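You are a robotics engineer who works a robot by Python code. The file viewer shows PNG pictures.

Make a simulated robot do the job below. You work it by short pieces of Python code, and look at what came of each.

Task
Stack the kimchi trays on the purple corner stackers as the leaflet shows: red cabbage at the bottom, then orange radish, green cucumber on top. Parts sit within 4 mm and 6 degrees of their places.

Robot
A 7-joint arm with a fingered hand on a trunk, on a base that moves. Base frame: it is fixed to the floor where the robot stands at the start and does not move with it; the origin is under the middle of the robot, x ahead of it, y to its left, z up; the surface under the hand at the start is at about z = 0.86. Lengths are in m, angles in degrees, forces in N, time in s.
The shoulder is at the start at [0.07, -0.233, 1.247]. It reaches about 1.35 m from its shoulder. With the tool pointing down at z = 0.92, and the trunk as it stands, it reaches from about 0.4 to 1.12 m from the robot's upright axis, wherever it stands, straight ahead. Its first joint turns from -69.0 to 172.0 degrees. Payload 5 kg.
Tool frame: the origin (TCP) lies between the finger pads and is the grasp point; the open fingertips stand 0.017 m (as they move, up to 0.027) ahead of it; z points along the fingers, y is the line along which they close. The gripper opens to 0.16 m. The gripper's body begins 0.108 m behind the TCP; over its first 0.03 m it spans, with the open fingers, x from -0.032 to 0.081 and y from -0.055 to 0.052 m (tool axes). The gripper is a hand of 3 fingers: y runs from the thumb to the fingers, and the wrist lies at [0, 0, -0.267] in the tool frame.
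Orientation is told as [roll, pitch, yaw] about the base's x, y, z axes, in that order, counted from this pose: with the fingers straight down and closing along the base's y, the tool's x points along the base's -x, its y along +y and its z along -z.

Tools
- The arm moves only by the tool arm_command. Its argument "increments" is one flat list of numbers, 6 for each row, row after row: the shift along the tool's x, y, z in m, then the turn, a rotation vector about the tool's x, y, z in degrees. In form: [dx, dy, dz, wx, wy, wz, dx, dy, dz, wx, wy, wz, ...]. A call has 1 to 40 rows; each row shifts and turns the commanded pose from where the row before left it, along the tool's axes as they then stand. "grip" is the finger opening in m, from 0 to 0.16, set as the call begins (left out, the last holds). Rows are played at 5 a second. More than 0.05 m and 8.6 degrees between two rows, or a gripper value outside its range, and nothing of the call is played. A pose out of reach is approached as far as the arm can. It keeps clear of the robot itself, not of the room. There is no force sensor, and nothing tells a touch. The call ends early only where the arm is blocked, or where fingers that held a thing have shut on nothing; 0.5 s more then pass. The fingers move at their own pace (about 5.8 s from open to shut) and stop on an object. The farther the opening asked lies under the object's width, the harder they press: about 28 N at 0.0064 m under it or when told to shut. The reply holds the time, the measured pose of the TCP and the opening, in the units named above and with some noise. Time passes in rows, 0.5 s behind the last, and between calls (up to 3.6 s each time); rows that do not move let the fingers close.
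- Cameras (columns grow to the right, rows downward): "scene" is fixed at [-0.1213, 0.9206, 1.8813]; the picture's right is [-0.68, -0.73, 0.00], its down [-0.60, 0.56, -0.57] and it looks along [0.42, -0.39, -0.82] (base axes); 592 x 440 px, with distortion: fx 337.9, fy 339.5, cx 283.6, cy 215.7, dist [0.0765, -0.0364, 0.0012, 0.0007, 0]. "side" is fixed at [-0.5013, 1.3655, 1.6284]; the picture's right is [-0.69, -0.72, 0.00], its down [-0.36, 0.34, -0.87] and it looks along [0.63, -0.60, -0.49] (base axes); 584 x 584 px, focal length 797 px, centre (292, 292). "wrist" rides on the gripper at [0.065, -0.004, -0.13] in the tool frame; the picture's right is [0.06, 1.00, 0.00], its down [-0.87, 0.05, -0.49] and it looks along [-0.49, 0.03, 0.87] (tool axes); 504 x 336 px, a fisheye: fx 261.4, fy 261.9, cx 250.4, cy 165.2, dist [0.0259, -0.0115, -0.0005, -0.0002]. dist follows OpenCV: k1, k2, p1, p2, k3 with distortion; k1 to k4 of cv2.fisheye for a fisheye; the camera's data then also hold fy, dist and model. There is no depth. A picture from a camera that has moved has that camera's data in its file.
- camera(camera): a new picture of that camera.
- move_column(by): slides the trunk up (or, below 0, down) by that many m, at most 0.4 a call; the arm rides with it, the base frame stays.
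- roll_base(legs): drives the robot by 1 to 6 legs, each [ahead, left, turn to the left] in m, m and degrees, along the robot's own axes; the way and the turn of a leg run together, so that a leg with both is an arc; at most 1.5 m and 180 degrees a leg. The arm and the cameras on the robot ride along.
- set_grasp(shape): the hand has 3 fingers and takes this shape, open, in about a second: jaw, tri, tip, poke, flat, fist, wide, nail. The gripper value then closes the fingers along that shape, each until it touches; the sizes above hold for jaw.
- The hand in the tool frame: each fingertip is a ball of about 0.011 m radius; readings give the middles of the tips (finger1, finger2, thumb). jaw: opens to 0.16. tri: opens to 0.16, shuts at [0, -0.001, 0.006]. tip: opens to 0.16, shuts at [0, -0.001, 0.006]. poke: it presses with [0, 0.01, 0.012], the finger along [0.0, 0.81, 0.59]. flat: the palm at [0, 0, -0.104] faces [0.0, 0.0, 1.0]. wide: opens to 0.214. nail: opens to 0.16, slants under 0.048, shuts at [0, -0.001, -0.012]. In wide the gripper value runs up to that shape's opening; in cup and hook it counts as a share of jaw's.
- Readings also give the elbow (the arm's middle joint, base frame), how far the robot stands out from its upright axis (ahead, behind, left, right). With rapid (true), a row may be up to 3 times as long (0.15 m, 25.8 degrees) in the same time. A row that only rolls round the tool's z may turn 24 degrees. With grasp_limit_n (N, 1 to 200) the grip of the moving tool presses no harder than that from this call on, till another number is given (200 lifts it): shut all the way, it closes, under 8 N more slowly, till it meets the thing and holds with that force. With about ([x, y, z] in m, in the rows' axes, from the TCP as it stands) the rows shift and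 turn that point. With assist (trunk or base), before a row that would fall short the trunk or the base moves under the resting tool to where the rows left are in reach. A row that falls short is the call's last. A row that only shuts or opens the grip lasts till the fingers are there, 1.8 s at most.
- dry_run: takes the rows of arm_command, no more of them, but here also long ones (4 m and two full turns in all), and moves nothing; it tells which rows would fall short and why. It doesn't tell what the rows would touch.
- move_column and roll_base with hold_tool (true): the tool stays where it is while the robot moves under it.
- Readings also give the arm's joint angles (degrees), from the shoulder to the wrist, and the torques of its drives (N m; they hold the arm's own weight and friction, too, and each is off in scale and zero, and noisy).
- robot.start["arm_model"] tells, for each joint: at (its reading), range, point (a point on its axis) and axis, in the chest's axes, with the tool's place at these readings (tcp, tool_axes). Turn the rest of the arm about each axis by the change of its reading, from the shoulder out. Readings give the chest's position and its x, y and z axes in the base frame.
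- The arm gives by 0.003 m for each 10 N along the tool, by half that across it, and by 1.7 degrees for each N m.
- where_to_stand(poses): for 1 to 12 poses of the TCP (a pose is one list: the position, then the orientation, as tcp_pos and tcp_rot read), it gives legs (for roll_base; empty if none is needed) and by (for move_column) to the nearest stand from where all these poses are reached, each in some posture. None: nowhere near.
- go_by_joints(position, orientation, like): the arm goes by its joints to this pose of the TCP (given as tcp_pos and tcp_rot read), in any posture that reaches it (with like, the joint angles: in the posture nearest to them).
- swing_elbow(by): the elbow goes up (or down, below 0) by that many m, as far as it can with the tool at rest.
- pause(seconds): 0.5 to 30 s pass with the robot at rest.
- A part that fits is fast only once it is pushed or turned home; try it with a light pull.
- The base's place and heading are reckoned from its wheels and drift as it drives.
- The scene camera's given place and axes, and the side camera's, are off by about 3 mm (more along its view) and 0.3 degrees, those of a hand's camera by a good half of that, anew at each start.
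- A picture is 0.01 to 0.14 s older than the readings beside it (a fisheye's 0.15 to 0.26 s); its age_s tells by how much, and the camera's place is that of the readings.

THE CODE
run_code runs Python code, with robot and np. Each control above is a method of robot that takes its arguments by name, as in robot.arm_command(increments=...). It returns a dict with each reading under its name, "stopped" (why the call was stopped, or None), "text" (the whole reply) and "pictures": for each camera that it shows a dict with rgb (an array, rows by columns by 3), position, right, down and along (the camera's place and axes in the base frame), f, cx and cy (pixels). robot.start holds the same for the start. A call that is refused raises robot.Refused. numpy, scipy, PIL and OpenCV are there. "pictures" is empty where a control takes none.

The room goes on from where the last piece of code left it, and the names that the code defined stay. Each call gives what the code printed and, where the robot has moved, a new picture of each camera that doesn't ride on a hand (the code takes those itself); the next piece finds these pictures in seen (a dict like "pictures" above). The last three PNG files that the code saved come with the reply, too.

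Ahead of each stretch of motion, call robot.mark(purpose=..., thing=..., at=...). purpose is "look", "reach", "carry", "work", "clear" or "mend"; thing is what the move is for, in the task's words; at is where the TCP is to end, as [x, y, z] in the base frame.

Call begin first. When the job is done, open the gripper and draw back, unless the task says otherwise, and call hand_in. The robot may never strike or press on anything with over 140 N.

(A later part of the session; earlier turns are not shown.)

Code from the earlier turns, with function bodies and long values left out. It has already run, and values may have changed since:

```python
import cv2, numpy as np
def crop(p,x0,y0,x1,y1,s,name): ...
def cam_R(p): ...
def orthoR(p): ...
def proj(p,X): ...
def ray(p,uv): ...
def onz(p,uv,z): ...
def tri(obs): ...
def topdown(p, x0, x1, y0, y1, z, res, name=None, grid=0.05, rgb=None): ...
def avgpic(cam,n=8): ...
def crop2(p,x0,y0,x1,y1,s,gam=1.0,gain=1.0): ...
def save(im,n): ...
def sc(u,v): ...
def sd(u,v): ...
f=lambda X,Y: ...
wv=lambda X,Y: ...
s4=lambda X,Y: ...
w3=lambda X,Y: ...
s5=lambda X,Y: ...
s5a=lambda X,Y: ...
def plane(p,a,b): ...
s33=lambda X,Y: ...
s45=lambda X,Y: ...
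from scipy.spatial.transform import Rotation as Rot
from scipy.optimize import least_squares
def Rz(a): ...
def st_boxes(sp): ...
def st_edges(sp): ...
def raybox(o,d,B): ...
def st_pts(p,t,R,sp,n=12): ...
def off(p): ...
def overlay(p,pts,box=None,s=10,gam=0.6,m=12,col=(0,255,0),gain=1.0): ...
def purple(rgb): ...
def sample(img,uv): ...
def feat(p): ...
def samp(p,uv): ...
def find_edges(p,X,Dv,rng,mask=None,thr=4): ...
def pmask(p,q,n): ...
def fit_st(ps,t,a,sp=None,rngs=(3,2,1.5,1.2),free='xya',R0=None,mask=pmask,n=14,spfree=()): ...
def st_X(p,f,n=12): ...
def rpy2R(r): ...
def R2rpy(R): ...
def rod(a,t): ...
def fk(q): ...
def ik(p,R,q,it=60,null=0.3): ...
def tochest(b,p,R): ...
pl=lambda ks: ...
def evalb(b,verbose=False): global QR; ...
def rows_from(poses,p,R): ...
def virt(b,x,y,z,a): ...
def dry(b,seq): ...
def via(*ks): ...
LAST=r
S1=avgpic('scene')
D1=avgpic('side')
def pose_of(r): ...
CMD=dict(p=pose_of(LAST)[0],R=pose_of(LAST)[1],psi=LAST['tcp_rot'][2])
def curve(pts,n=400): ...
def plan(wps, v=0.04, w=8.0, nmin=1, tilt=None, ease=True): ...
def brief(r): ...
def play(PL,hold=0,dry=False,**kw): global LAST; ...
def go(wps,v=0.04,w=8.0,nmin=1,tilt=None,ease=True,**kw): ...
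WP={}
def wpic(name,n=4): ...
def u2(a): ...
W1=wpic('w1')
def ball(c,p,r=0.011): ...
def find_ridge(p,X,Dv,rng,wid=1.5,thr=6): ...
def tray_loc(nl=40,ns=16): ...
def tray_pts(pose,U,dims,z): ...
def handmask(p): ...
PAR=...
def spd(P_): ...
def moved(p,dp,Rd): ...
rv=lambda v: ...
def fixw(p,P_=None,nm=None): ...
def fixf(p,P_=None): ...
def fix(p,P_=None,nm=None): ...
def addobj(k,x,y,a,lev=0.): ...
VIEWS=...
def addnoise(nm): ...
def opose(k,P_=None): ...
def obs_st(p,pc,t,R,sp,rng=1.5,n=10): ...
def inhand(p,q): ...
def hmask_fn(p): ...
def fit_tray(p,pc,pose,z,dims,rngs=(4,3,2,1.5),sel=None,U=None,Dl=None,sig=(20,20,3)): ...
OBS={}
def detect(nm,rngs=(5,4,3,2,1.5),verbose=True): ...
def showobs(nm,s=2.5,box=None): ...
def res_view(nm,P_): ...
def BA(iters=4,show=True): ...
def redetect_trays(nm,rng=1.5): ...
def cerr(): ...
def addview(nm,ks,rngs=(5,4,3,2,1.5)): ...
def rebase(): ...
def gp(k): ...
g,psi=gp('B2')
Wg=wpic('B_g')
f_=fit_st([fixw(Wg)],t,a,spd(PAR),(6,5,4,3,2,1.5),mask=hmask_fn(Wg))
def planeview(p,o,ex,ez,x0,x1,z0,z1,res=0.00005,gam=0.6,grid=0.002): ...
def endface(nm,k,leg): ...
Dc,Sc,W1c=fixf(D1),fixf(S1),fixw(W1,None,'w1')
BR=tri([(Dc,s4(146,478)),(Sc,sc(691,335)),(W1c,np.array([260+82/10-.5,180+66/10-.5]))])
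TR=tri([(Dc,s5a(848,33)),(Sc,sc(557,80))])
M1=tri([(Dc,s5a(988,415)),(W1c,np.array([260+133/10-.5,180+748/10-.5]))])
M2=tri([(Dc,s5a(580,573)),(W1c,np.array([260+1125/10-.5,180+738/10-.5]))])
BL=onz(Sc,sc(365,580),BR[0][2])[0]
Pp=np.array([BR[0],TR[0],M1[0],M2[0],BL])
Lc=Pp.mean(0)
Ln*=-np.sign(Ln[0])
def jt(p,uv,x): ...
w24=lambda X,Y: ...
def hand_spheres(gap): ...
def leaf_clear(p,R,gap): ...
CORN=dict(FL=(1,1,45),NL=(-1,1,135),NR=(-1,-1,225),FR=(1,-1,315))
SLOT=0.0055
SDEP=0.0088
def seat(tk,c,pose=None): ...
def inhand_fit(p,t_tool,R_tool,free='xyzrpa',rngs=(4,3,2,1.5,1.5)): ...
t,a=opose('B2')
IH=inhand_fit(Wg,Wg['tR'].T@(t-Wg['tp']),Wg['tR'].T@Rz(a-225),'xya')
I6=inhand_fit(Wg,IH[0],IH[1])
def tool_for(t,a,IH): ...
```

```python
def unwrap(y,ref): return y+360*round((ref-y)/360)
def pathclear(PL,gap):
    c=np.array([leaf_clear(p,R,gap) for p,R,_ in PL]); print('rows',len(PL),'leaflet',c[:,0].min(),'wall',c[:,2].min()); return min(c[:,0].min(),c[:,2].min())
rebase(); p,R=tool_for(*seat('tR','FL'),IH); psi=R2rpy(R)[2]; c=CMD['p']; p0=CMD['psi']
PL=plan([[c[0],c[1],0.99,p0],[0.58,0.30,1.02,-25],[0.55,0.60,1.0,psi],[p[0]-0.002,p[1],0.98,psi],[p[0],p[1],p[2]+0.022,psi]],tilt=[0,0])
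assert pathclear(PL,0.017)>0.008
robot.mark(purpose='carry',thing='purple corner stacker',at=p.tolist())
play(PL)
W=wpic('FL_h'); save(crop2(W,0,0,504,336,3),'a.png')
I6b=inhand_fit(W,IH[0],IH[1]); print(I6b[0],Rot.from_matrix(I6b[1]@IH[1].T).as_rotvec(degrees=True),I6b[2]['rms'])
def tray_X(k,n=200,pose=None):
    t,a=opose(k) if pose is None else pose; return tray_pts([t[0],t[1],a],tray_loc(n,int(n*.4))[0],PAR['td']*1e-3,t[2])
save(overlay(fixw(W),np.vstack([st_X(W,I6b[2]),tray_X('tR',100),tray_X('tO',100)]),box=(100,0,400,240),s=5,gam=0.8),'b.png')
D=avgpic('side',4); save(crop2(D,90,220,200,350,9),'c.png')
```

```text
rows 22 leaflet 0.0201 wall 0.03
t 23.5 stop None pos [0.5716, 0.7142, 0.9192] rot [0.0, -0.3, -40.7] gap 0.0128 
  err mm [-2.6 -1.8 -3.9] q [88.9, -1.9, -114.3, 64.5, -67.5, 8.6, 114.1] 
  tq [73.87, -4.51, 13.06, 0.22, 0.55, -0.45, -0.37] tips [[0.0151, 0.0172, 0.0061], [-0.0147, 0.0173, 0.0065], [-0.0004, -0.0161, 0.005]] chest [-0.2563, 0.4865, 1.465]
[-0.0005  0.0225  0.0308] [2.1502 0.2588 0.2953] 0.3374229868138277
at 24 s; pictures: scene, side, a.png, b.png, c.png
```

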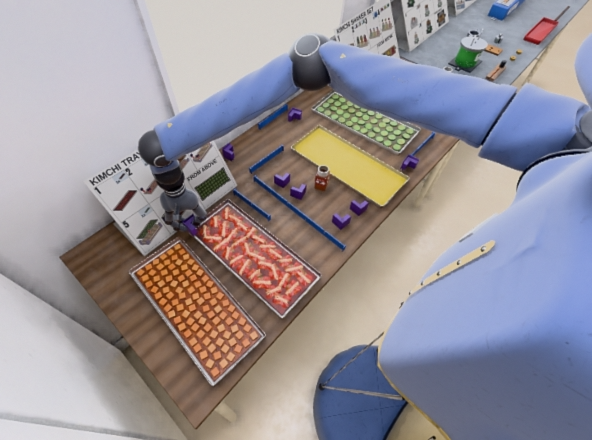

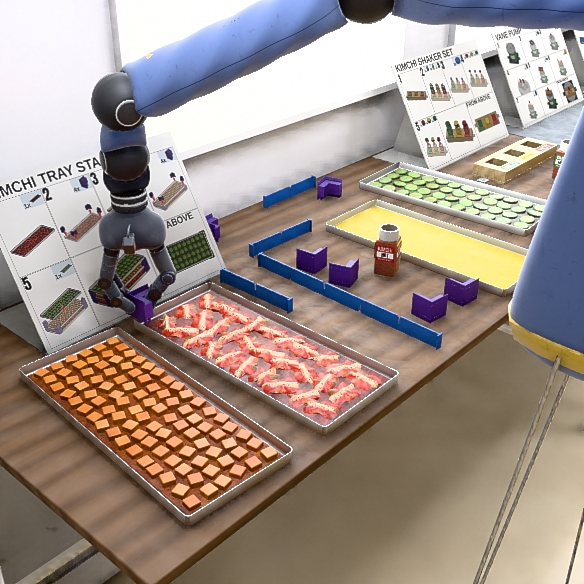

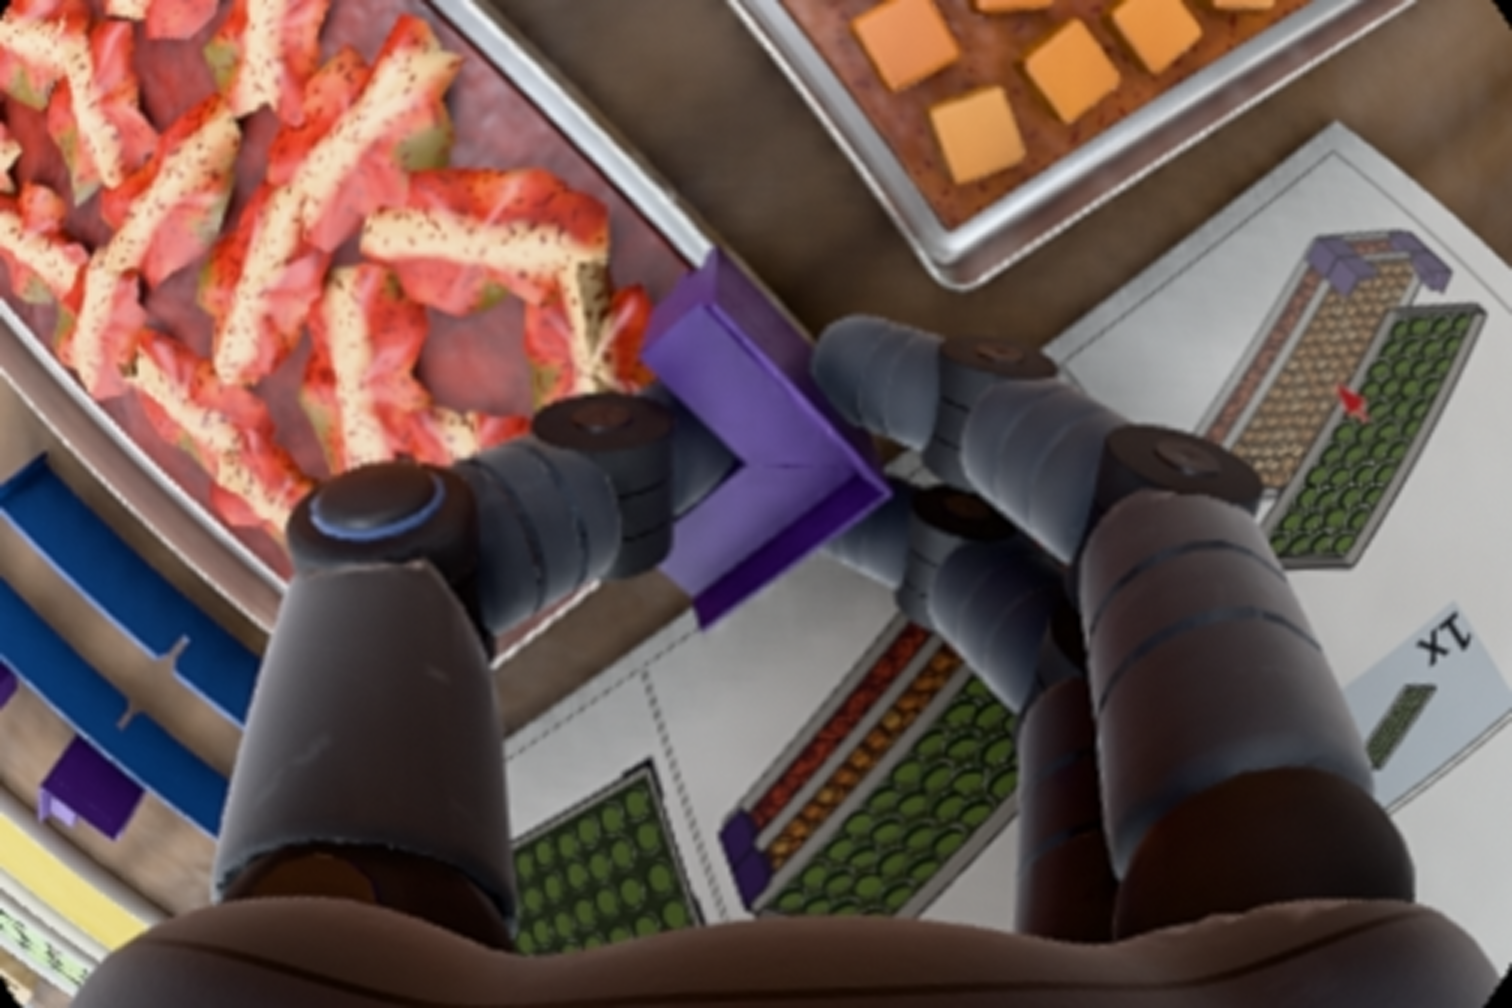

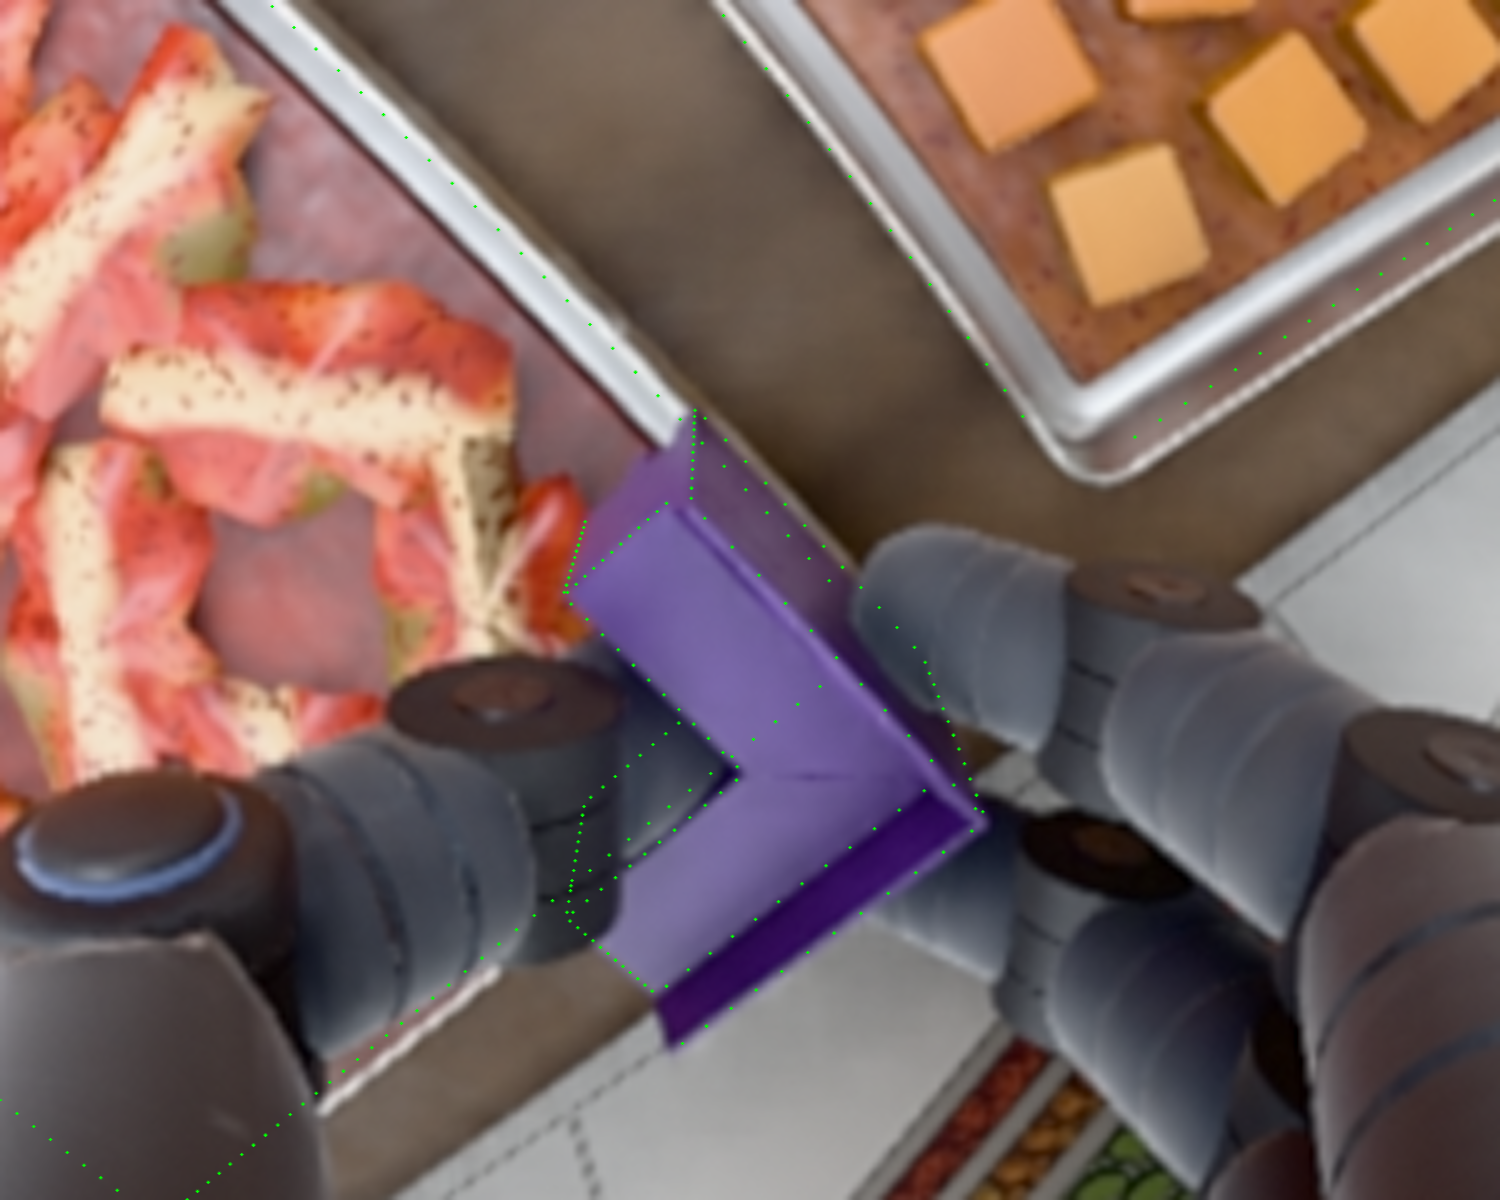

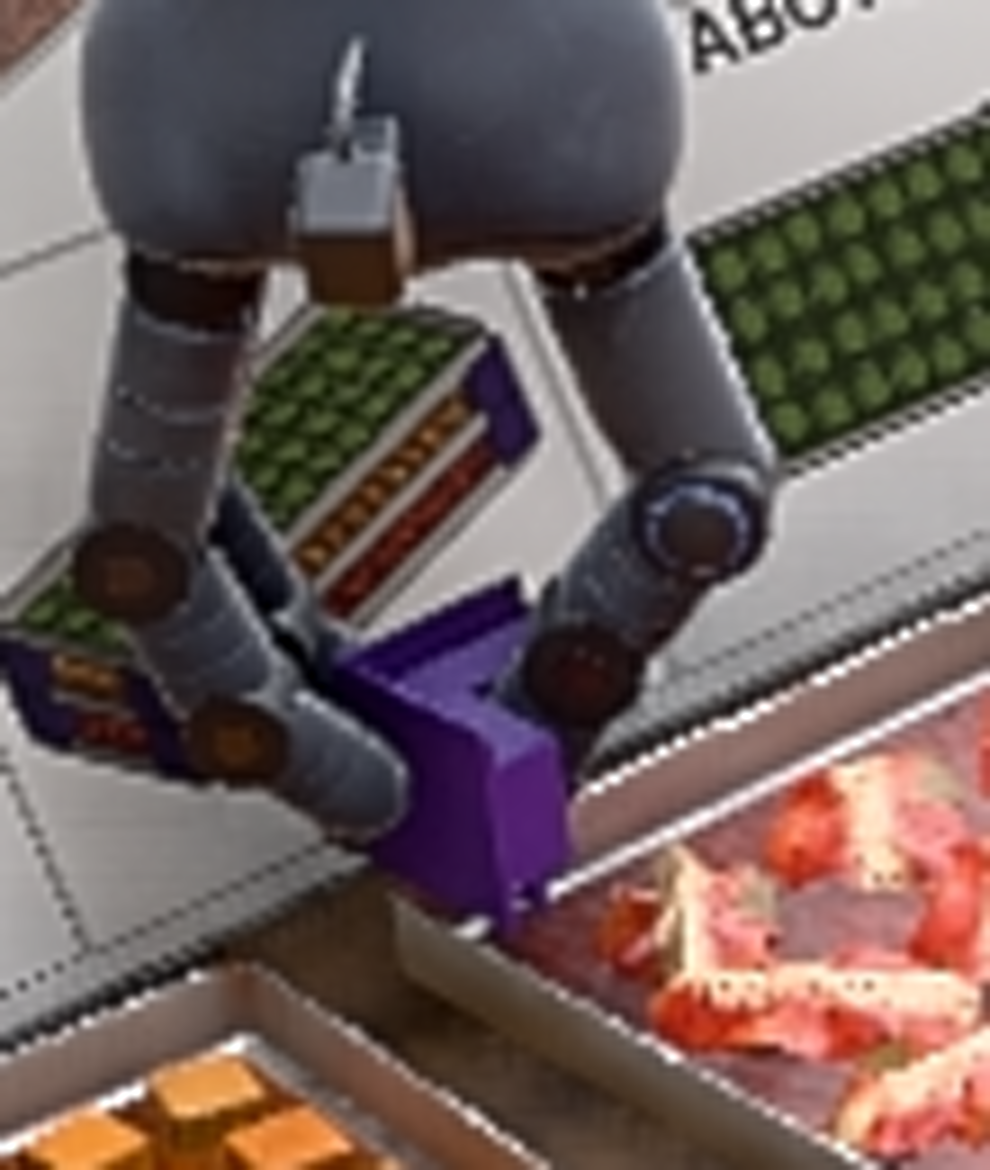

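```python
def find_rim(pc,X,Dv,Ov,rng,thr=12):
    uv=proj(pc,X); tg=proj(pc,X+Dv*1e-4)-uv; tg/=np.linalg.norm(tg,axis=1)[:,None]; n=np.c_[-tg[:,1],tg[:,0]]
    o=((proj(pc,X+Ov*0.0007)-uv)*n).sum(1); n*=np.sign(o)[:,None]; hw=(np.abs(o)**3+0.95**3)**(1/3)
    s=np.arange(-rng,rng+.01,0.125); pts=(uv+n*hw[:,None])[:,None]+n[:,None]*s[None,:,None]
    lum=lambda o:sum(samp(pc,pts+n[:,None]*o+tg[:,None]*k)[...,2] for k in(-2,-1,0,1,2))/5
    gm=lum(-.7)-lum(.7); sc_=gm*np.exp(-0.5*(s/(rng*0.7))**2); pk=np.zeros_like(gm,bool); pk[:,1:-1]=(gm[:,1:-1]>=gm[:,:-2])&(gm[:,1:-1]>=gm[:,2:])
    sc_=np.where(pk,sc_,0); i=sc_.argmax(1); ar=np.arange(len(X)); ok=sc_[ar,i]>thr
    q=uv+n*s[i][:,None]; Hh,Ww=pc['rgb'].shape[:2]; ok&=(q[:,0]>4)&(q[:,0]<Ww-5)&(q[:,1]>4)&(q[:,1]<Hh-5)&(((X-pc['position'])@pc['along'])>0.01)
    for o in(-3,0,3): ok&=purple(samp(pc,q+n*o))<0.10
    return q,n,ok,gm[ar,i]
def fit_rim(p,pc,pose,z,rngs=(4,3,2,1.5),sel=None,sig=(20,20,3),nl=130):
    dims=PAR['td']*1e-3; U,Dl=tray_loc(nl,int(nl*0.42))
    if sel is not None: m=sel(U); U,Dl=U[m],Dl[m]
    Ol=np.c_[np.sign(U[:,0])*Dl[:,1],np.sign(U[:,1])*Dl[:,0],0*U[:,0]]
    pose=np.array(pose,float); p0=pose.copy()
    for rng in rngs:
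        q,nn,ok,g=find_rim(pc,tray_pts(pose,U,dims,z),Dl@Rz(pose[2]).T,Ol@Rz(pose[2]).T,rng); ok&=~inhand(p,q)
        w=np.sqrt(np.minimum(g[ok],40)/40)*0.7
        r=least_squares(lambda v:np.r_[w*((proj(pc,tray_pts(p0+v*[1e-3,1e-3,1],U[ok],dims,z))-q[ok])*nn[ok]).sum(1),v/np.array(sig)*0.5],(pose-p0)/[1e-3,1e-3,1],loss='soft_l1',f_scale=0.3*rng/1.5); pose=p0+r.x*[1e-3,1e-3,1]
    return pose,(U[ok],q[ok],nn[ok],w),np.sqrt(np.mean(r.fun**2))
def addtrays(nm,ks,d0=(0,0,0),rngs=(4,3,2,1.5),sel=None):
    p=WP[nm]
    if nm not in VIEWS: VIEWS[nm]=(p,[]); addnoise(nm)
    for k in ks:
        t,a=opose(k); ps,o,rms=fit_rim(p,fixw(p,None,nm),np.array([t[0],t[1],a])+d0,t[2],rngs,sel); OBS[nm,k]=o
        if k not in VIEWS[nm][1]: VIEWS[nm][1].append(k)
        print(nm,k,ps,'d',(ps-[t[0],t[1],a])*[1e3,1e3,1],len(o[1]),round(rms,2))
def handmask(p):
    m=np.zeros(p['rgb'].shape[:2],np.uint8)
    if 'tips' not in p: return m
    pc=fixw(p)
    for t in p['tips']:
        yt=abs(t[1]); I=lambda v:np.interp(yt,[0.018,0.031,0.09,0.118],v)
        if t[1]>0: ch=[(t+[0,0.001,0],0.0105),([t[0],I([.038,.048,.092,.108]),I([-.013,-.016,-.02,-.035])],0.0145),([t[0],I([.053,.0595,.08,.088]),I([-.0515,-.0545,-.06,-.068])],0.016),([t[0],0.038,-0.11],0.015)]
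        else: ch=[(t,0.0135),([0,-I([.029,.04,.088,.105]),I([-.0205,-.0226,-.024,-.036])],0.016),([0,-I([.051,.0585,.068,.08]),I([-.057,-.0606,-.064,-.07])],0.018),([0,-0.036,-0.11],0.017)]
        for (a,ra),(b,rb) in zip(ch[:-1],ch[1:]):
            for s in np.linspace(0,1,10):
                c=p['tp']+p['tR']@(np.array(a)+(np.array(b)-a)*s); cv2.fillConvexPoly(m,np.round(proj(pc,ball(c,pc,ra+(rb-ra)*s))).astype(np.int32),1)
    m[298:]=1; return m
addtrays('FL_h',['tR','tO'],(0.003,0,0),(3,2,1.5))
BA(5,['wc','wi','zt','sp','td','tR','tO','n_FL_h','n_B_h','n_B_g0','n_w1','side'])
im=showobs('FL_h',3); im[cv2.resize(W['hm'],None,fx=3,fy=3)>0,2]=160; save(im,'a.png')
```

```text
FL_h tR [0.3483 0.6147 4.5485] d [-17.557   -0.6258   0.0915] 56 0.09
FL_h tO [0.3571 0.8537 0.4376] d [3.5321 0.7159 0.0668] 65 0.04
{'w0': 0.36, 'w1': 0.36, 'B_h': 0.3, 'S1': 0.17, 'S0': 0.13, 'D1': 0.28, 'D2': 0.56, 'B_h3': 0.33, 'B_g0': 0.32, 'FL_h': 0.12}
wc [-1.74 -1.69 -2.84  0.05 -0.06  0.06] +- [0.87 0.94 2.37 0.07 0.08 0.08]
wi [-0.2   0.06 -0.12] +- [0.07 0.27 0.26]
side [ 4.94 -5.87 -2.85 -0.19  0.04  0.2 ] +- [2.18 1.87 2.5  0.03 0.04 0.06]
zt [861.26] +- [2.44]
td [452.51 188.04  19.31] +- [0.66 0.23 0.35]
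sp [45.81 17.92 44.97 36.48  8.59  2.81] +- [0.12 0.1  0.34 0.33 0.42 0.15]
tR [368.   614.81   4.32   0.  ] +- [1.02 1.   0.08 0.01]
tO [356.69 852.56   0.22  -0.  ] +- [1.08 1.08 0.08 0.01]
n_w1 [ 0.41  0.59  0.94 -0.07 -0.08  0.  ] +- [0.45 0.45 0.35 0.05 0.06 0.05]
n_B_h [ 0.34 -0.   -0.2   0.02 -0.    0.11] +- [0.4  0.38 0.3  0.06 0.07 0.05]
n_B_g0 [ 0.04  0.43 -1.09  0.08  0.03  0.01] +- [0.36 0.35 0.33 0.07 0.07 0.07]
n_FL_h [-0.53 -0.16  0.14 -0.04  0.04 -0.01] +- [0.46 0.45 0.37 0.07 0.08 0.07]
at 24 s; pictures: a.png
```

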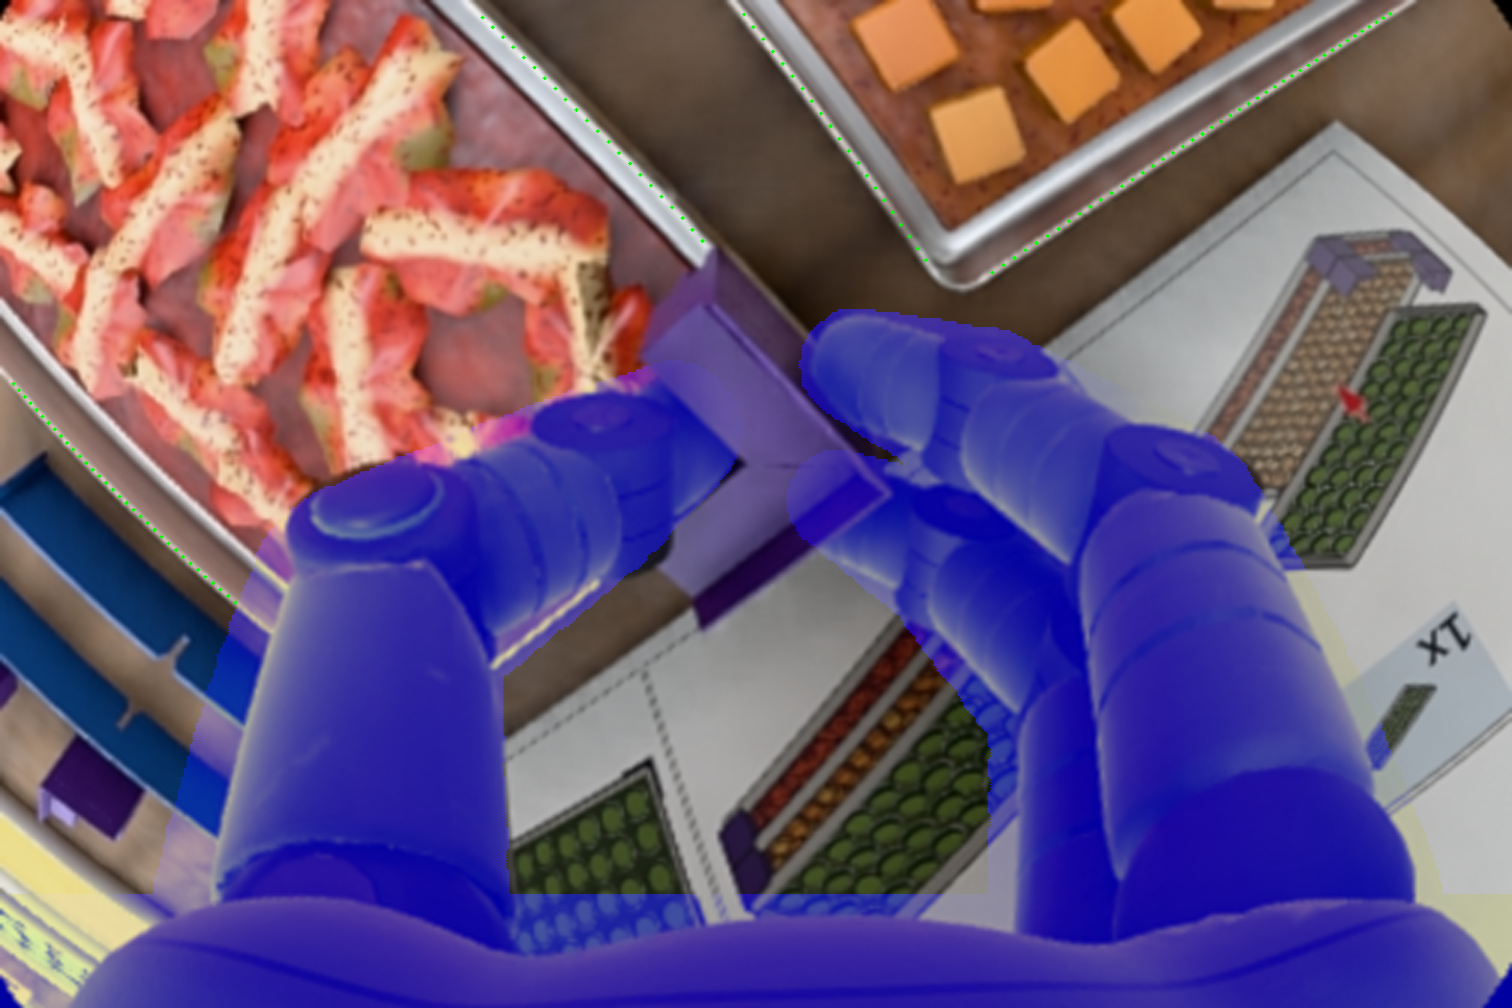

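```python
def heldmask(p):
    m=handmask(p); cv2.fillConvexPoly(m,np.array([(168,213),(205,193),(240,230),(172,260)],np.int32),0); p['hm']=m
heldmask(W); addtrays('FL_h',['tR'],(0.0,0,0),(3,2,1.5))
BA(4,['wc','zt','td','tR','tO','n_FL_h'])
def heldmask_fn(p):
    def f(pc,q,n):
        ok=pmask(pc,q,n)
        if pc.get('model')=='fisheye': return ok&~((q[:,0]<226)&(q[:,1]>125))&~((q[:,0]>268)&(q[:,1]<146)&(q[:,0]-q[:,1]>143))&~((q[:,0]<240)&(q[:,1]>138)&(q[:,1]<160)&(q[:,1]-q[:,0]>-90))
        S_=hand_spheres(0.015); C_=p['tp']+S_[:,:3]@p['tR'].T; d=ray(pc,q); v=C_-pc['position']
        front=np.linalg.norm(v,axis=1)<np.linalg.norm(p['tp']-pc['position'])+0.003
        return ok&~((np.linalg.norm(np.cross(d[:,None],v[None]),axis=2)<S_[:,3]*0.95)&front).any(1)
    return f
def held(nm,IH,extra=(),free='xyzrpa'):
    p=WP[nm]; pc=fixw(p,None,nm); c=PAR.get('n_'+nm,np.zeros(6)); Rd=rv(c[3:]); tR=Rd@p['tR']; tp=pc['position']+Rd@(p['tp']-fixw(p)['position'])
    f_=fit_st([pc],tp+tR@IH[0],0,spd(PAR),(4,3,2,1.5,1.5),free=free,R0=tR@IH[1],mask=heldmask_fn(p),n=20)
    if extra: f_=fit_st([pc]+[fixf(e) for e in extra],f_['t'],0,spd(PAR),(1.5,1.2,1.2),free=free,R0=f_['R'],mask=heldmask_fn(p),n=20)
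    return tR.T@(f_['t']-tp),tR.T@f_['R'],f_
def slot_err(f_,tk,c,pose=None):
    t,a=seat(tk,c,pose); R=Rz(a-225); L=spd(PAR)['L']; Q=np.array([[SLOT,SLOT,0],[L,SLOT,0],[SLOT,L,0]])
    e=((Q@f_['R'].T+f_['t'])-t)@R-Q
    print(c,'slot err mm (corner, legx end, legy end; seat axes)',np.round(e*1e3,1).tolist(),'rot',np.round(Rot.from_matrix(R.T@f_['R']).as_rotvec(degrees=True),2),'rms',round(f_['rms'],2))
Ha=held('FL_h',IH); slot_err(Ha[2],'tR','FL')
Hb=held('FL_h',IH,[D]); slot_err(Hb[2],'tR','FL')
f2=fit_st([fixf(D)],Ha[2]['t'],0,spd(PAR),(1.5,1.2,1.2),free='xyrpa',R0=Ha[2]['R'],mask=heldmask_fn(W),n=20); slot_err(f2,'tR','FL')
save(np.hstack([overlay(fixw(W,None,'FL_h'),np.vstack([st_X(W,Hb[2]),tray_X('tR',100)]),box=(160,60,320,230),s=5,gam=0.7),overlay(fixf(D),np.vstack([st_X(D,Hb[2]),tray_X('tR',100)]),box=(118,280,168,330),s=17,gam=0.7)]),'a.png')
```

```text
FL_h tR [0.3682 0.6147 4.3773] d [ 0.1619 -0.0849  0.0537] 67 0.06
{'w0': 0.36, 'w1': 0.35, 'B_h': 0.3, 'S1': 0.17, 'S0': 0.13, 'D1': 0.28, 'D2': 0.56, 'B_h3': 0.33, 'B_g0': 0.32, 'FL_h': 0.11}
wc [-1.78 -1.72 -2.87  0.05 -0.06  0.06] +- [0.86 0.93 2.37 0.07 0.08 0.08]
zt [861.28] +- [2.44]
td [452.5  188.04  19.31] +- [0.66 0.23 0.35]
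tR [368.08 614.79   4.32   0.  ] +- [0.99 1.   0.08 0.01]
tO [356.71 852.53   0.21  -0.  ] +- [1.08 1.08 0.07 0.01]
n_FL_h [-0.55 -0.16  0.15 -0.04  0.05 -0.02] +- [0.46 0.44 0.36 0.07 0.08 0.06]
FL slot err mm (corner, legx end, legy end; seat axes) [[5.8, 2.3, 17.0], [5.7, 2.2, 18.2], [5.8, 2.3, 18.1]] rot [ 1.55 -1.66 -0.11] rms 0.33
FL slot err mm (corner, legx end, legy end; seat axes) [[6.1, 2.2, 18.0], [6.0, 1.9, 19.3], [6.3, 2.2, 19.1]] rot [ 1.63 -1.86 -0.42] rms 0.31
FL slot err mm (corner, legx end, legy end; seat axes) [[4.6, 3.6, 17.1], [4.6, 3.3, 18.5], [4.9, 3.5, 18.4]] rot [ 1.88 -1.99 -0.37] rms 0.27
at 24 s; pictures: a.png
```

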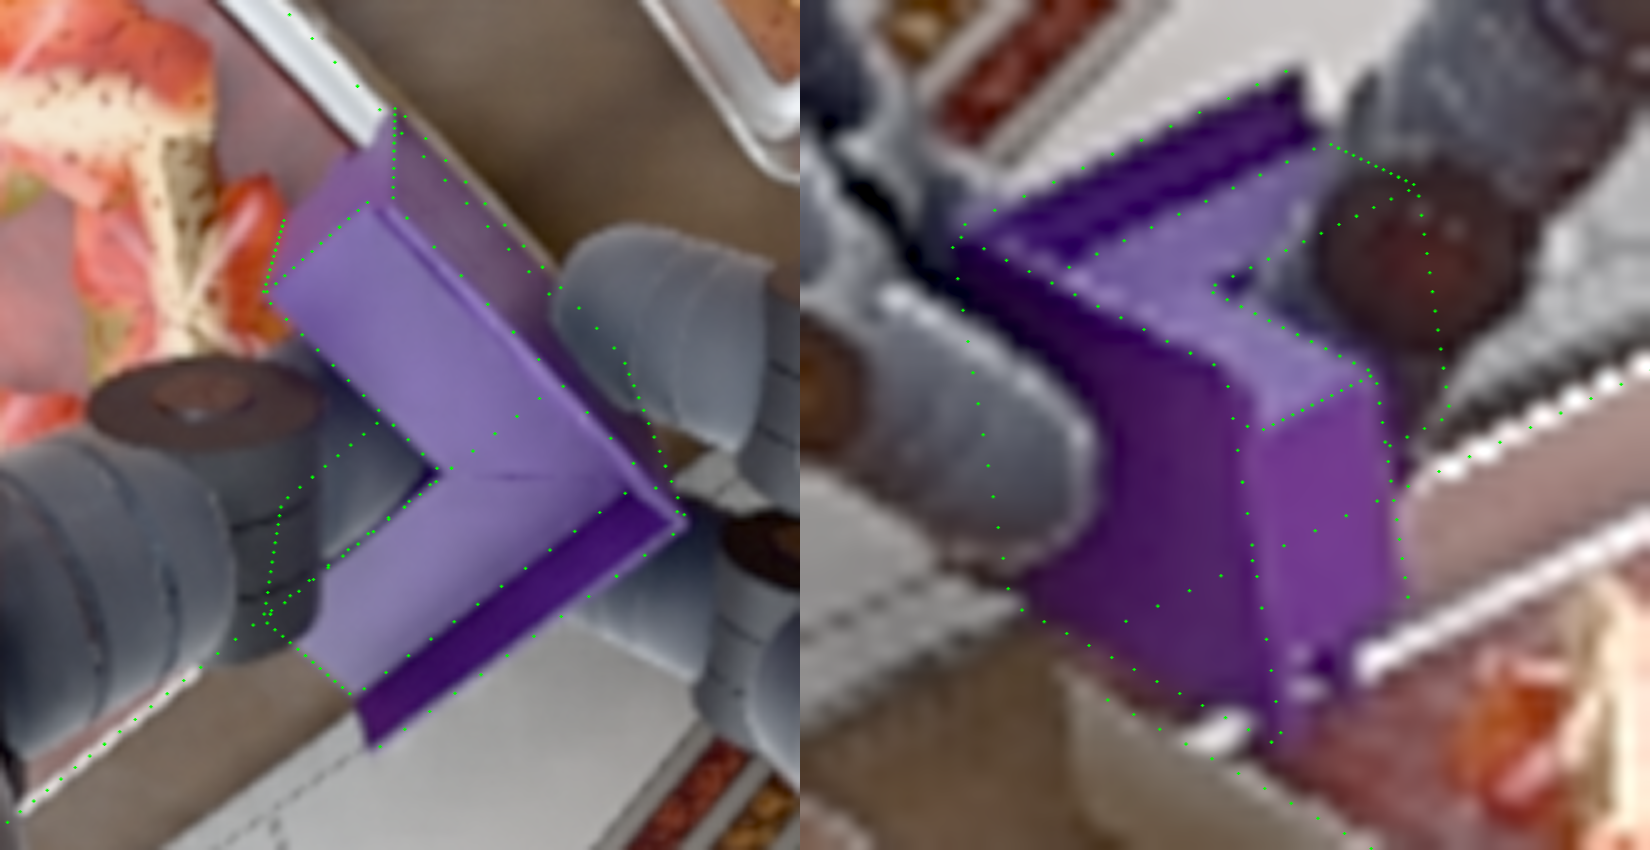

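```python
def tool_in_view(nm):
    p=WP[nm]; pc=fixw(p,None,nm); c=PAR.get('n_'+nm,np.zeros(6)); Rd=rv(c[3:]); return pc['position']+Rd@(p['tp']-fixw(p)['position']),Rd@p['tR']
def rel_plan(dp,dR,n,lead=1.0):
    # world shift dp and turn dR of the TCP; sideways part and turn are done in the first `lead` share
    rebase(); p,R,ps=CMD['p'],CMD['R'],CMD['psi']; w=Rot.from_matrix(dR).as_rotvec(degrees=True); PL=[]
    for i in range(1,n+1):
        s=i/n; u=min(1,s/lead); R2=rv(w*u)@R
        PL.append((p+dp*[u,u,s],R2,unwrap(R2rpy(R2)[2],ps)))
    return PL
def servo(nm,f_,t,a,dz,n,lead=1.0,gain=1.0,rgain=1.0,**kw):
    tp,tR=tool_in_view(nm); dR=rv(rgain*Rot.from_matrix(Rz(a-225)@f_['R'].T).as_rotvec(degrees=True)); q=np.array([0.015,0.015,0.002])
    cur=f_['t']+f_['R']@q; des=t+Rz(a-225)@q+[0,0,dz]; dp=(des-cur)*[gain,gain,1]+dR@(tp-cur)-(tp-cur)
    print('servo mm',np.round(dp*1e3,1),'deg',np.round(Rot.from_matrix(dR).as_rotvec(degrees=True),2))
    return play(rel_plan(dp,dR,n,lead),**kw)
def look_held(nm,IH,tk,c,others=(),ba=True,d0=(0,0,0)):
    p=wpic(nm); heldmask(p); addtrays(nm,[tk]+list(others),d0,(3,2,1.5))
    if ba: BA(3,['n_'+nm,tk])
    H=held(nm,IH); print('in hand',H[0]*1e3); slot_err(H[2],tk,c); Dn=avgpic('side',4); p['side']=Dn
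    X=np.vstack([st_X(p,H[2]),tray_X(tk,100)]); pc=fixw(p,None,nm); cu=proj(fixf(Dn),H[2]['t']+H[2]['R']@[.015,.015,.02])[0].astype(int)
    save(np.hstack([overlay(pc,X,box=(110,20,370,250),s=3.6,gam=0.7),overlay(fixf(Dn),np.vstack([st_X(Dn,H[2],5),tray_X(tk,50)]),box=(cu[0]-30,cu[1]-34,cu[0]+30,cu[1]+35),s=12,gam=0.7)]),'a.png'); return H
servo('FL_h',Ha[2],*seat('tR','FL'),0.0125,3)
H=look_held('FL_h2',Ha,'tR','FL',['tO'])
```

```text
servo mm [ 4.8  1.8 -5.1] deg [ 1.67 -1.54  0.11]
t 24.6 stop None pos [0.5756, 0.7169, 0.9135] rot [2.1, -0.1, -40.7] gap 0.0128 
  err mm [-0.8  0.9 -0.6] q [88.3, -0.9, -113.9, 65.5, -65.5, 6.8, 114.3] 
  tq [74.49, -4.38, 13.21, 0.79, 0.74, -0.65, -0.35] tips [[0.0151, 0.0172, 0.0061], [-0.0147, 0.0173, 0.0065], [-0.0004, -0.0161, 0.005]] chest [-0.2562, 0.4864, 1.465]
FL_h2 tR [0.3666 0.6159 3.7155] d [-1.5259  1.1514 -0.6029] 56 0.33
FL_h2 tO [0.3554 0.8517 0.2482] d [-1.3335 -0.8519  0.036 ] 59 0.06
{'w0': 0.36, 'w1': 0.35, 'B_h': 0.3, 'S1': 0.17, 'S0': 0.13, 'D1': 0.28, 'D2': 0.56, 'B_h3': 0.33, 'B_g0': 0.32, 'FL_h': 0.11, 'FL_h2': 0.13}
tR [367.52 614.85   4.34   0.  ] +- [0.94 0.97 0.08 0.01]
n_FL_h2 [ 0.43  0.42  0.69 -0.03 -0.03  0.  ] +- [0.39 0.36 0.34 0.07 0.07 0.06]
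in hand [-1.6213 20.1666 31.9689]
FL slot err mm (corner, legx end, legy end; seat axes) [[-0.3, -0.7, 11.8], [-0.3, -0.8, 12.0], [-0.2, -0.7, 11.7]] rot [-0.16 -0.36 -0.16] rms 0.34
at 25 s; pictures: scene, side, a.png
```

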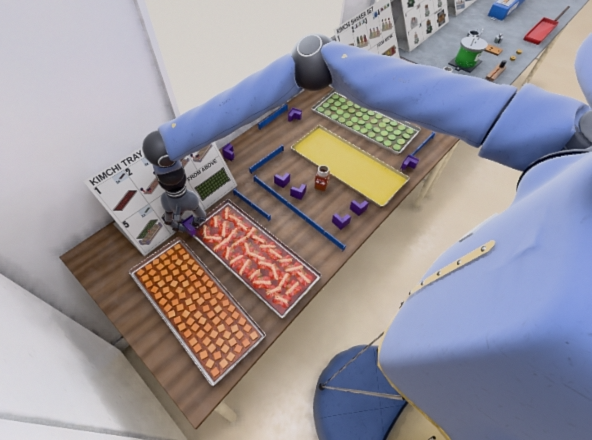

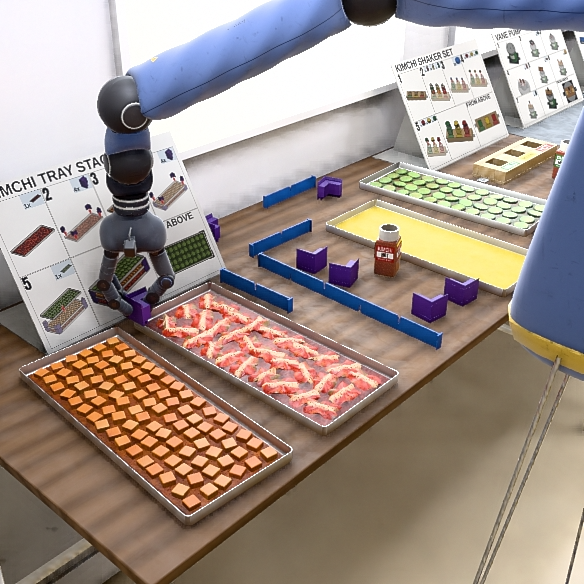

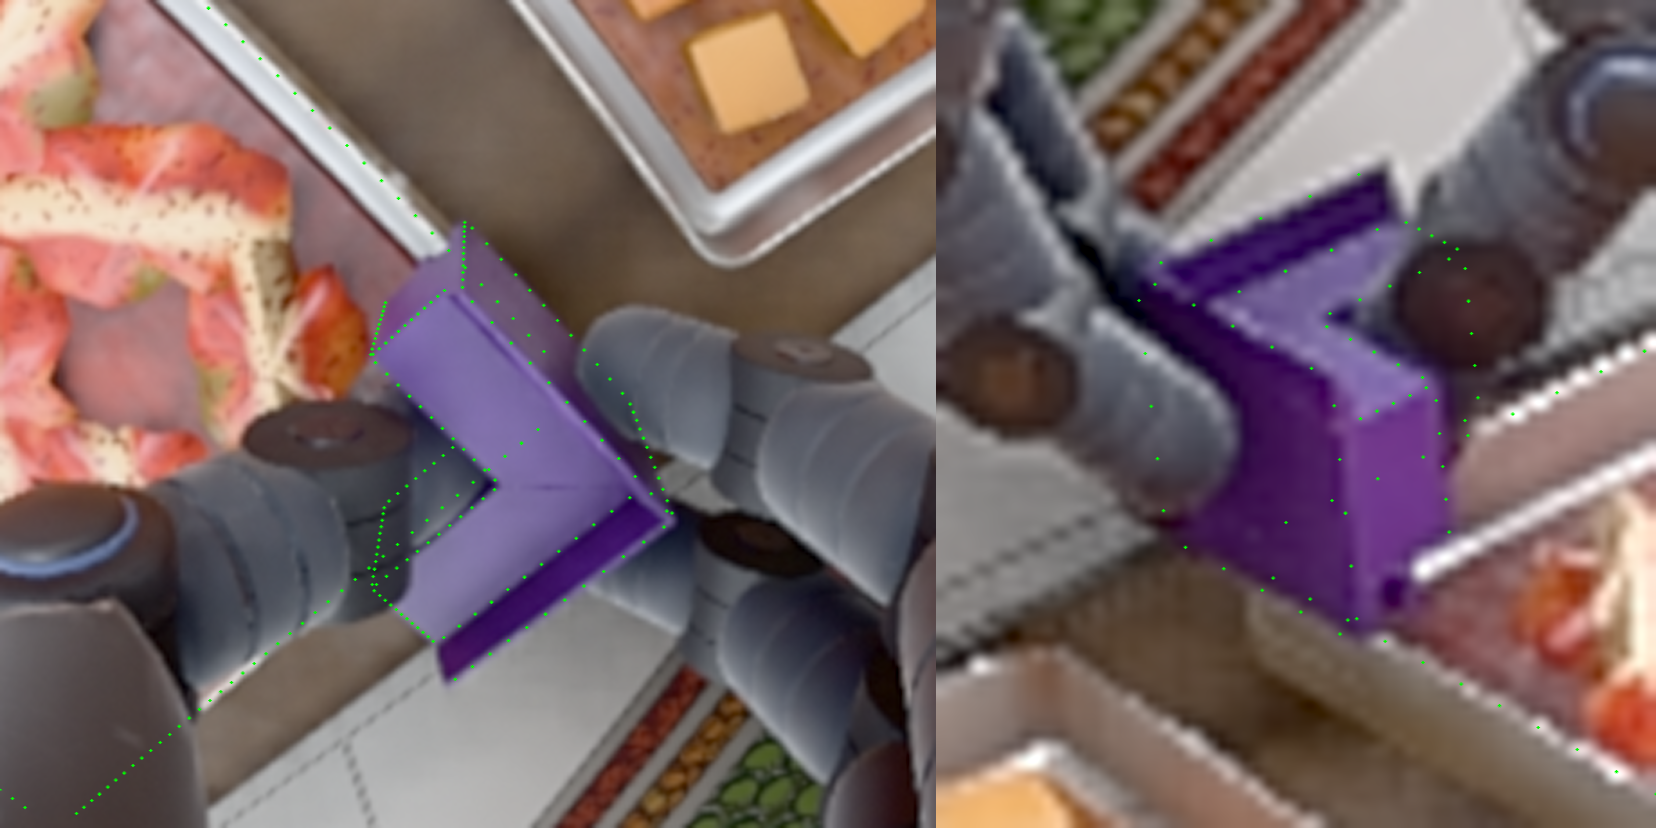

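```python
servo('FL_h2',H[2],*seat('tR','FL'),-0.0015,5,lead=0.4,gain=0.6,rgain=0.5)
H2=look_held('FL_s',H,'tR','FL',['tO'])
```

```text
servo mm [ -0.2  -0.4 -13.3] deg [-0.06 -0.19  0.08]
t 25.7 stop None pos [0.5764, 0.7153, 0.9001] rot [2.0, -0.5, -40.7] gap 0.0128 
  err mm [ 1.  -1.2 -0.1] q [87.5, -1.2, -114.3, 64.8, -65.2, 6.1, 114.1] 
  tq [70.9, -4.18, 12.57, 0.29, 0.78, -0.87, -0.38] tips [[0.0151, 0.0172, 0.0061], [-0.0147, 0.0173, 0.0065], [-0.0007, -0.0166, 0.0043]] chest [-0.2564, 0.4864, 1.465]
FL_s tR [0.3671 0.6157 4.1211] d [-0.4595  0.8915 -0.2212] 62 0.16
FL_s tO [0.3558 0.8526 0.3032] d [-0.2246  0.0638  0.0622] 59 0.08
{'w0': 0.36, 'w1': 0.35, 'B_h': 0.3, 'S1': 0.17, 'S0': 0.13, 'D1': 0.28, 'D2': 0.56, 'B_h3': 0.33, 'B_g0': 0.32, 'FL_h': 0.11, 'FL_h2': 0.12, 'FL_s': 0.13}
tR [367.46 614.94   4.35   0.  ] +- [0.92 0.95 0.07 0.01]
n_FL_s [ 0.08 -0.08  0.21 -0.04 -0.01  0.  ] +- [0.35 0.31 0.32 0.06 0.07 0.06]
in hand [-0.163  20.3182 29.4806]
FL slot err mm (corner, legx end, legy end; seat axes) [[0.4, 0.7, 0.5], [0.4, 0.5, 0.7], [0.5, 0.7, 0.5]] rot [ 0.09 -0.27 -0.28] rms 0.35
at 26 s; pictures: scene, side, a.png
```

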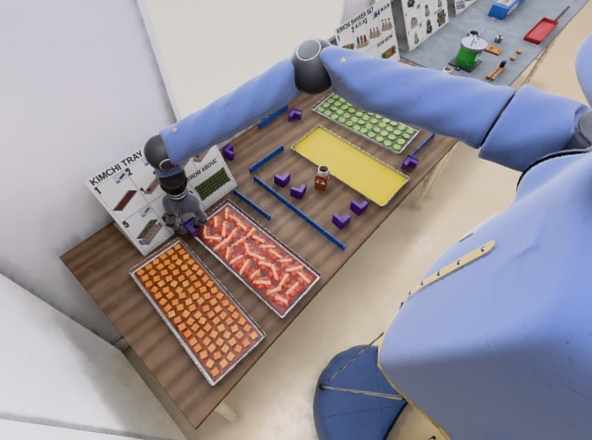

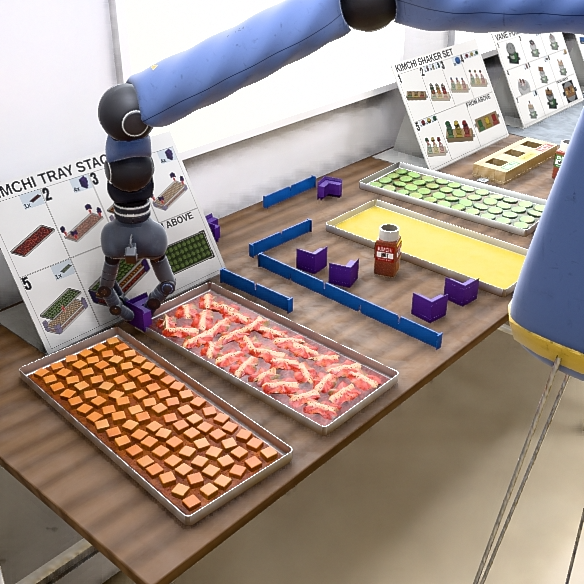

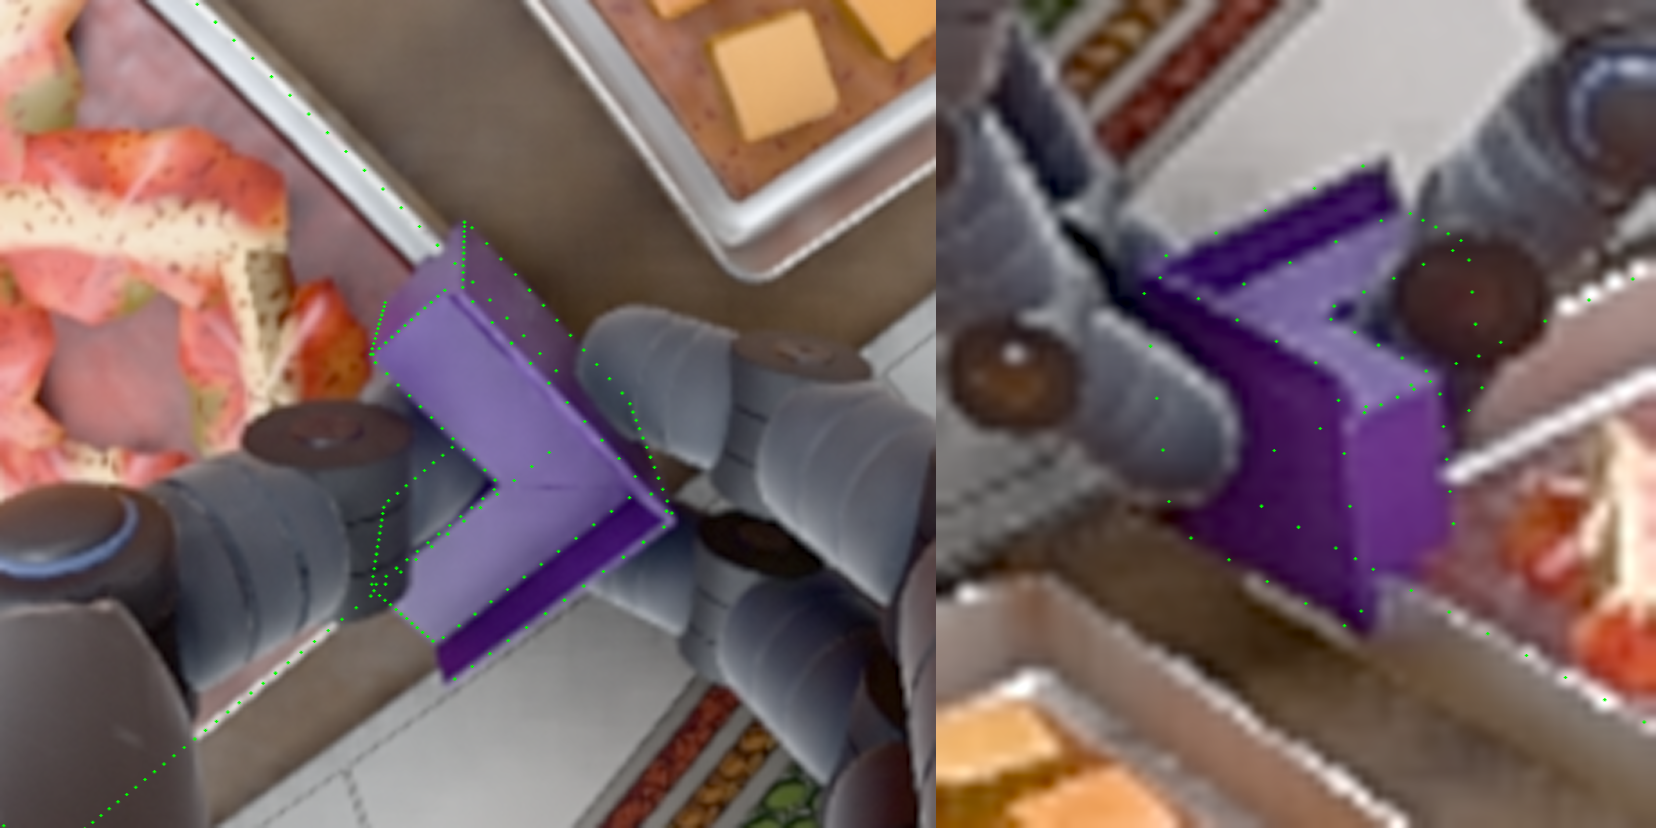

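```python
def sidez(nm,tk,c,free='zxy'):
    p=WP[nm]; t,a=seat(tk,c); d=fixf(p['side'])
    f_=fit_st([d],t+[0,0,p['tp'][2]-0.901 if tk=='tR' else 0],a,spd(PAR),(2,1.5,1.2,1.2),free='z',mask=heldmask_fn(p),n=20); return round((f_['t'][2]-t[2])*1e3,2)
robot.mark(purpose='work',thing='purple corner stacker',at=[0.5764,0.7153,0.898])
play(rel_plan(np.array([0,0,-0.002]),np.eye(3),2))
H3=look_held('FL_s2',H,'tR','FL',['tO'])
print([sidez(n,'tR','FL') for n in('FL_h2','FL_s','FL_s2')])
def shift(a,b,box):
    x0,y0,x1,y1=box; A=purple(a['rgb'])[y0:y1,x0:x1]; B=purple(b['rgb'])[y0:y1,x0:x1]
    return cv2.findTransformECC(np.clip(A,0,1),np.clip(B,0,1),np.eye(2,3,dtype=np.float32),cv2.MOTION_TRANSLATION)[1][:,2]
print([shift(WP['FL_h'],WP[n],(215,120,300,212)) for n in('FL_h2','FL_s','FL_s2')])
```

```text
t 26.3 stop None pos [0.5761, 0.7152, 0.8999] rot [2.1, -0.6, -40.7] gap 0.0132 
  err mm [-0.3 -0.1  1.8] q [87.5, -1.2, -114.2, 64.8, -65.2, 6.0, 114.0] 
  tq [67.3, -4.93, 11.78, 1.42, 0.56, -0.08, -0.3] tips [[0.0151, 0.0172, 0.0061], [-0.0147, 0.0173, 0.0065], [-0.0001, -0.016, 0.0042]] chest [-0.2574, 0.4861, 1.4648]
FL_s2 tR [0.3673 0.6138 4.6313] d [-0.1501 -1.0931  0.2854] 63 0.27
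FL_s2 tO [0.3559 0.8526 0.2783] d [-0.0999 -0.0415  0.027 ] 59 0.08
{'w0': 0.36, 'w1': 0.35, 'B_h': 0.3, 'S1': 0.17, 'S0': 0.13, 'D1': 0.28, 'D2': 0.56, 'B_h3': 0.33, 'B_g0': 0.32, 'FL_h': 0.12, 'FL_h2': 0.12, 'FL_s': 0.12, 'FL_s2': 0.14}
tR [367.35 614.93   4.35   0.  ] +- [0.9  0.95 0.07 0.01]
n_FL_s2 [ 0.23 -0.02 -0.56  0.03 -0.02  0.02] +- [0.33 0.29 0.31 0.06 0.07 0.06]
in hand [ 0.0981 20.2567 29.1503]
FL slot err mm (corner, legx end, legy end; seat axes) [[0.5, 0.4, -0.2], [0.5, 0.2, 0.1], [0.6, 0.4, -0.4]] rot [-0.34 -0.37 -0.2 ] rms 0.36
[np.float64(11.97), np.float64(0.42), np.float64(0.3)]
[array([0.0939, 0.0126], dtype=float32), array([0.0342, 0.0097], dtype=float32), array([0.1045, 0.2016], dtype=float32)]
at 26 s; pictures: scene, side, a.png
```

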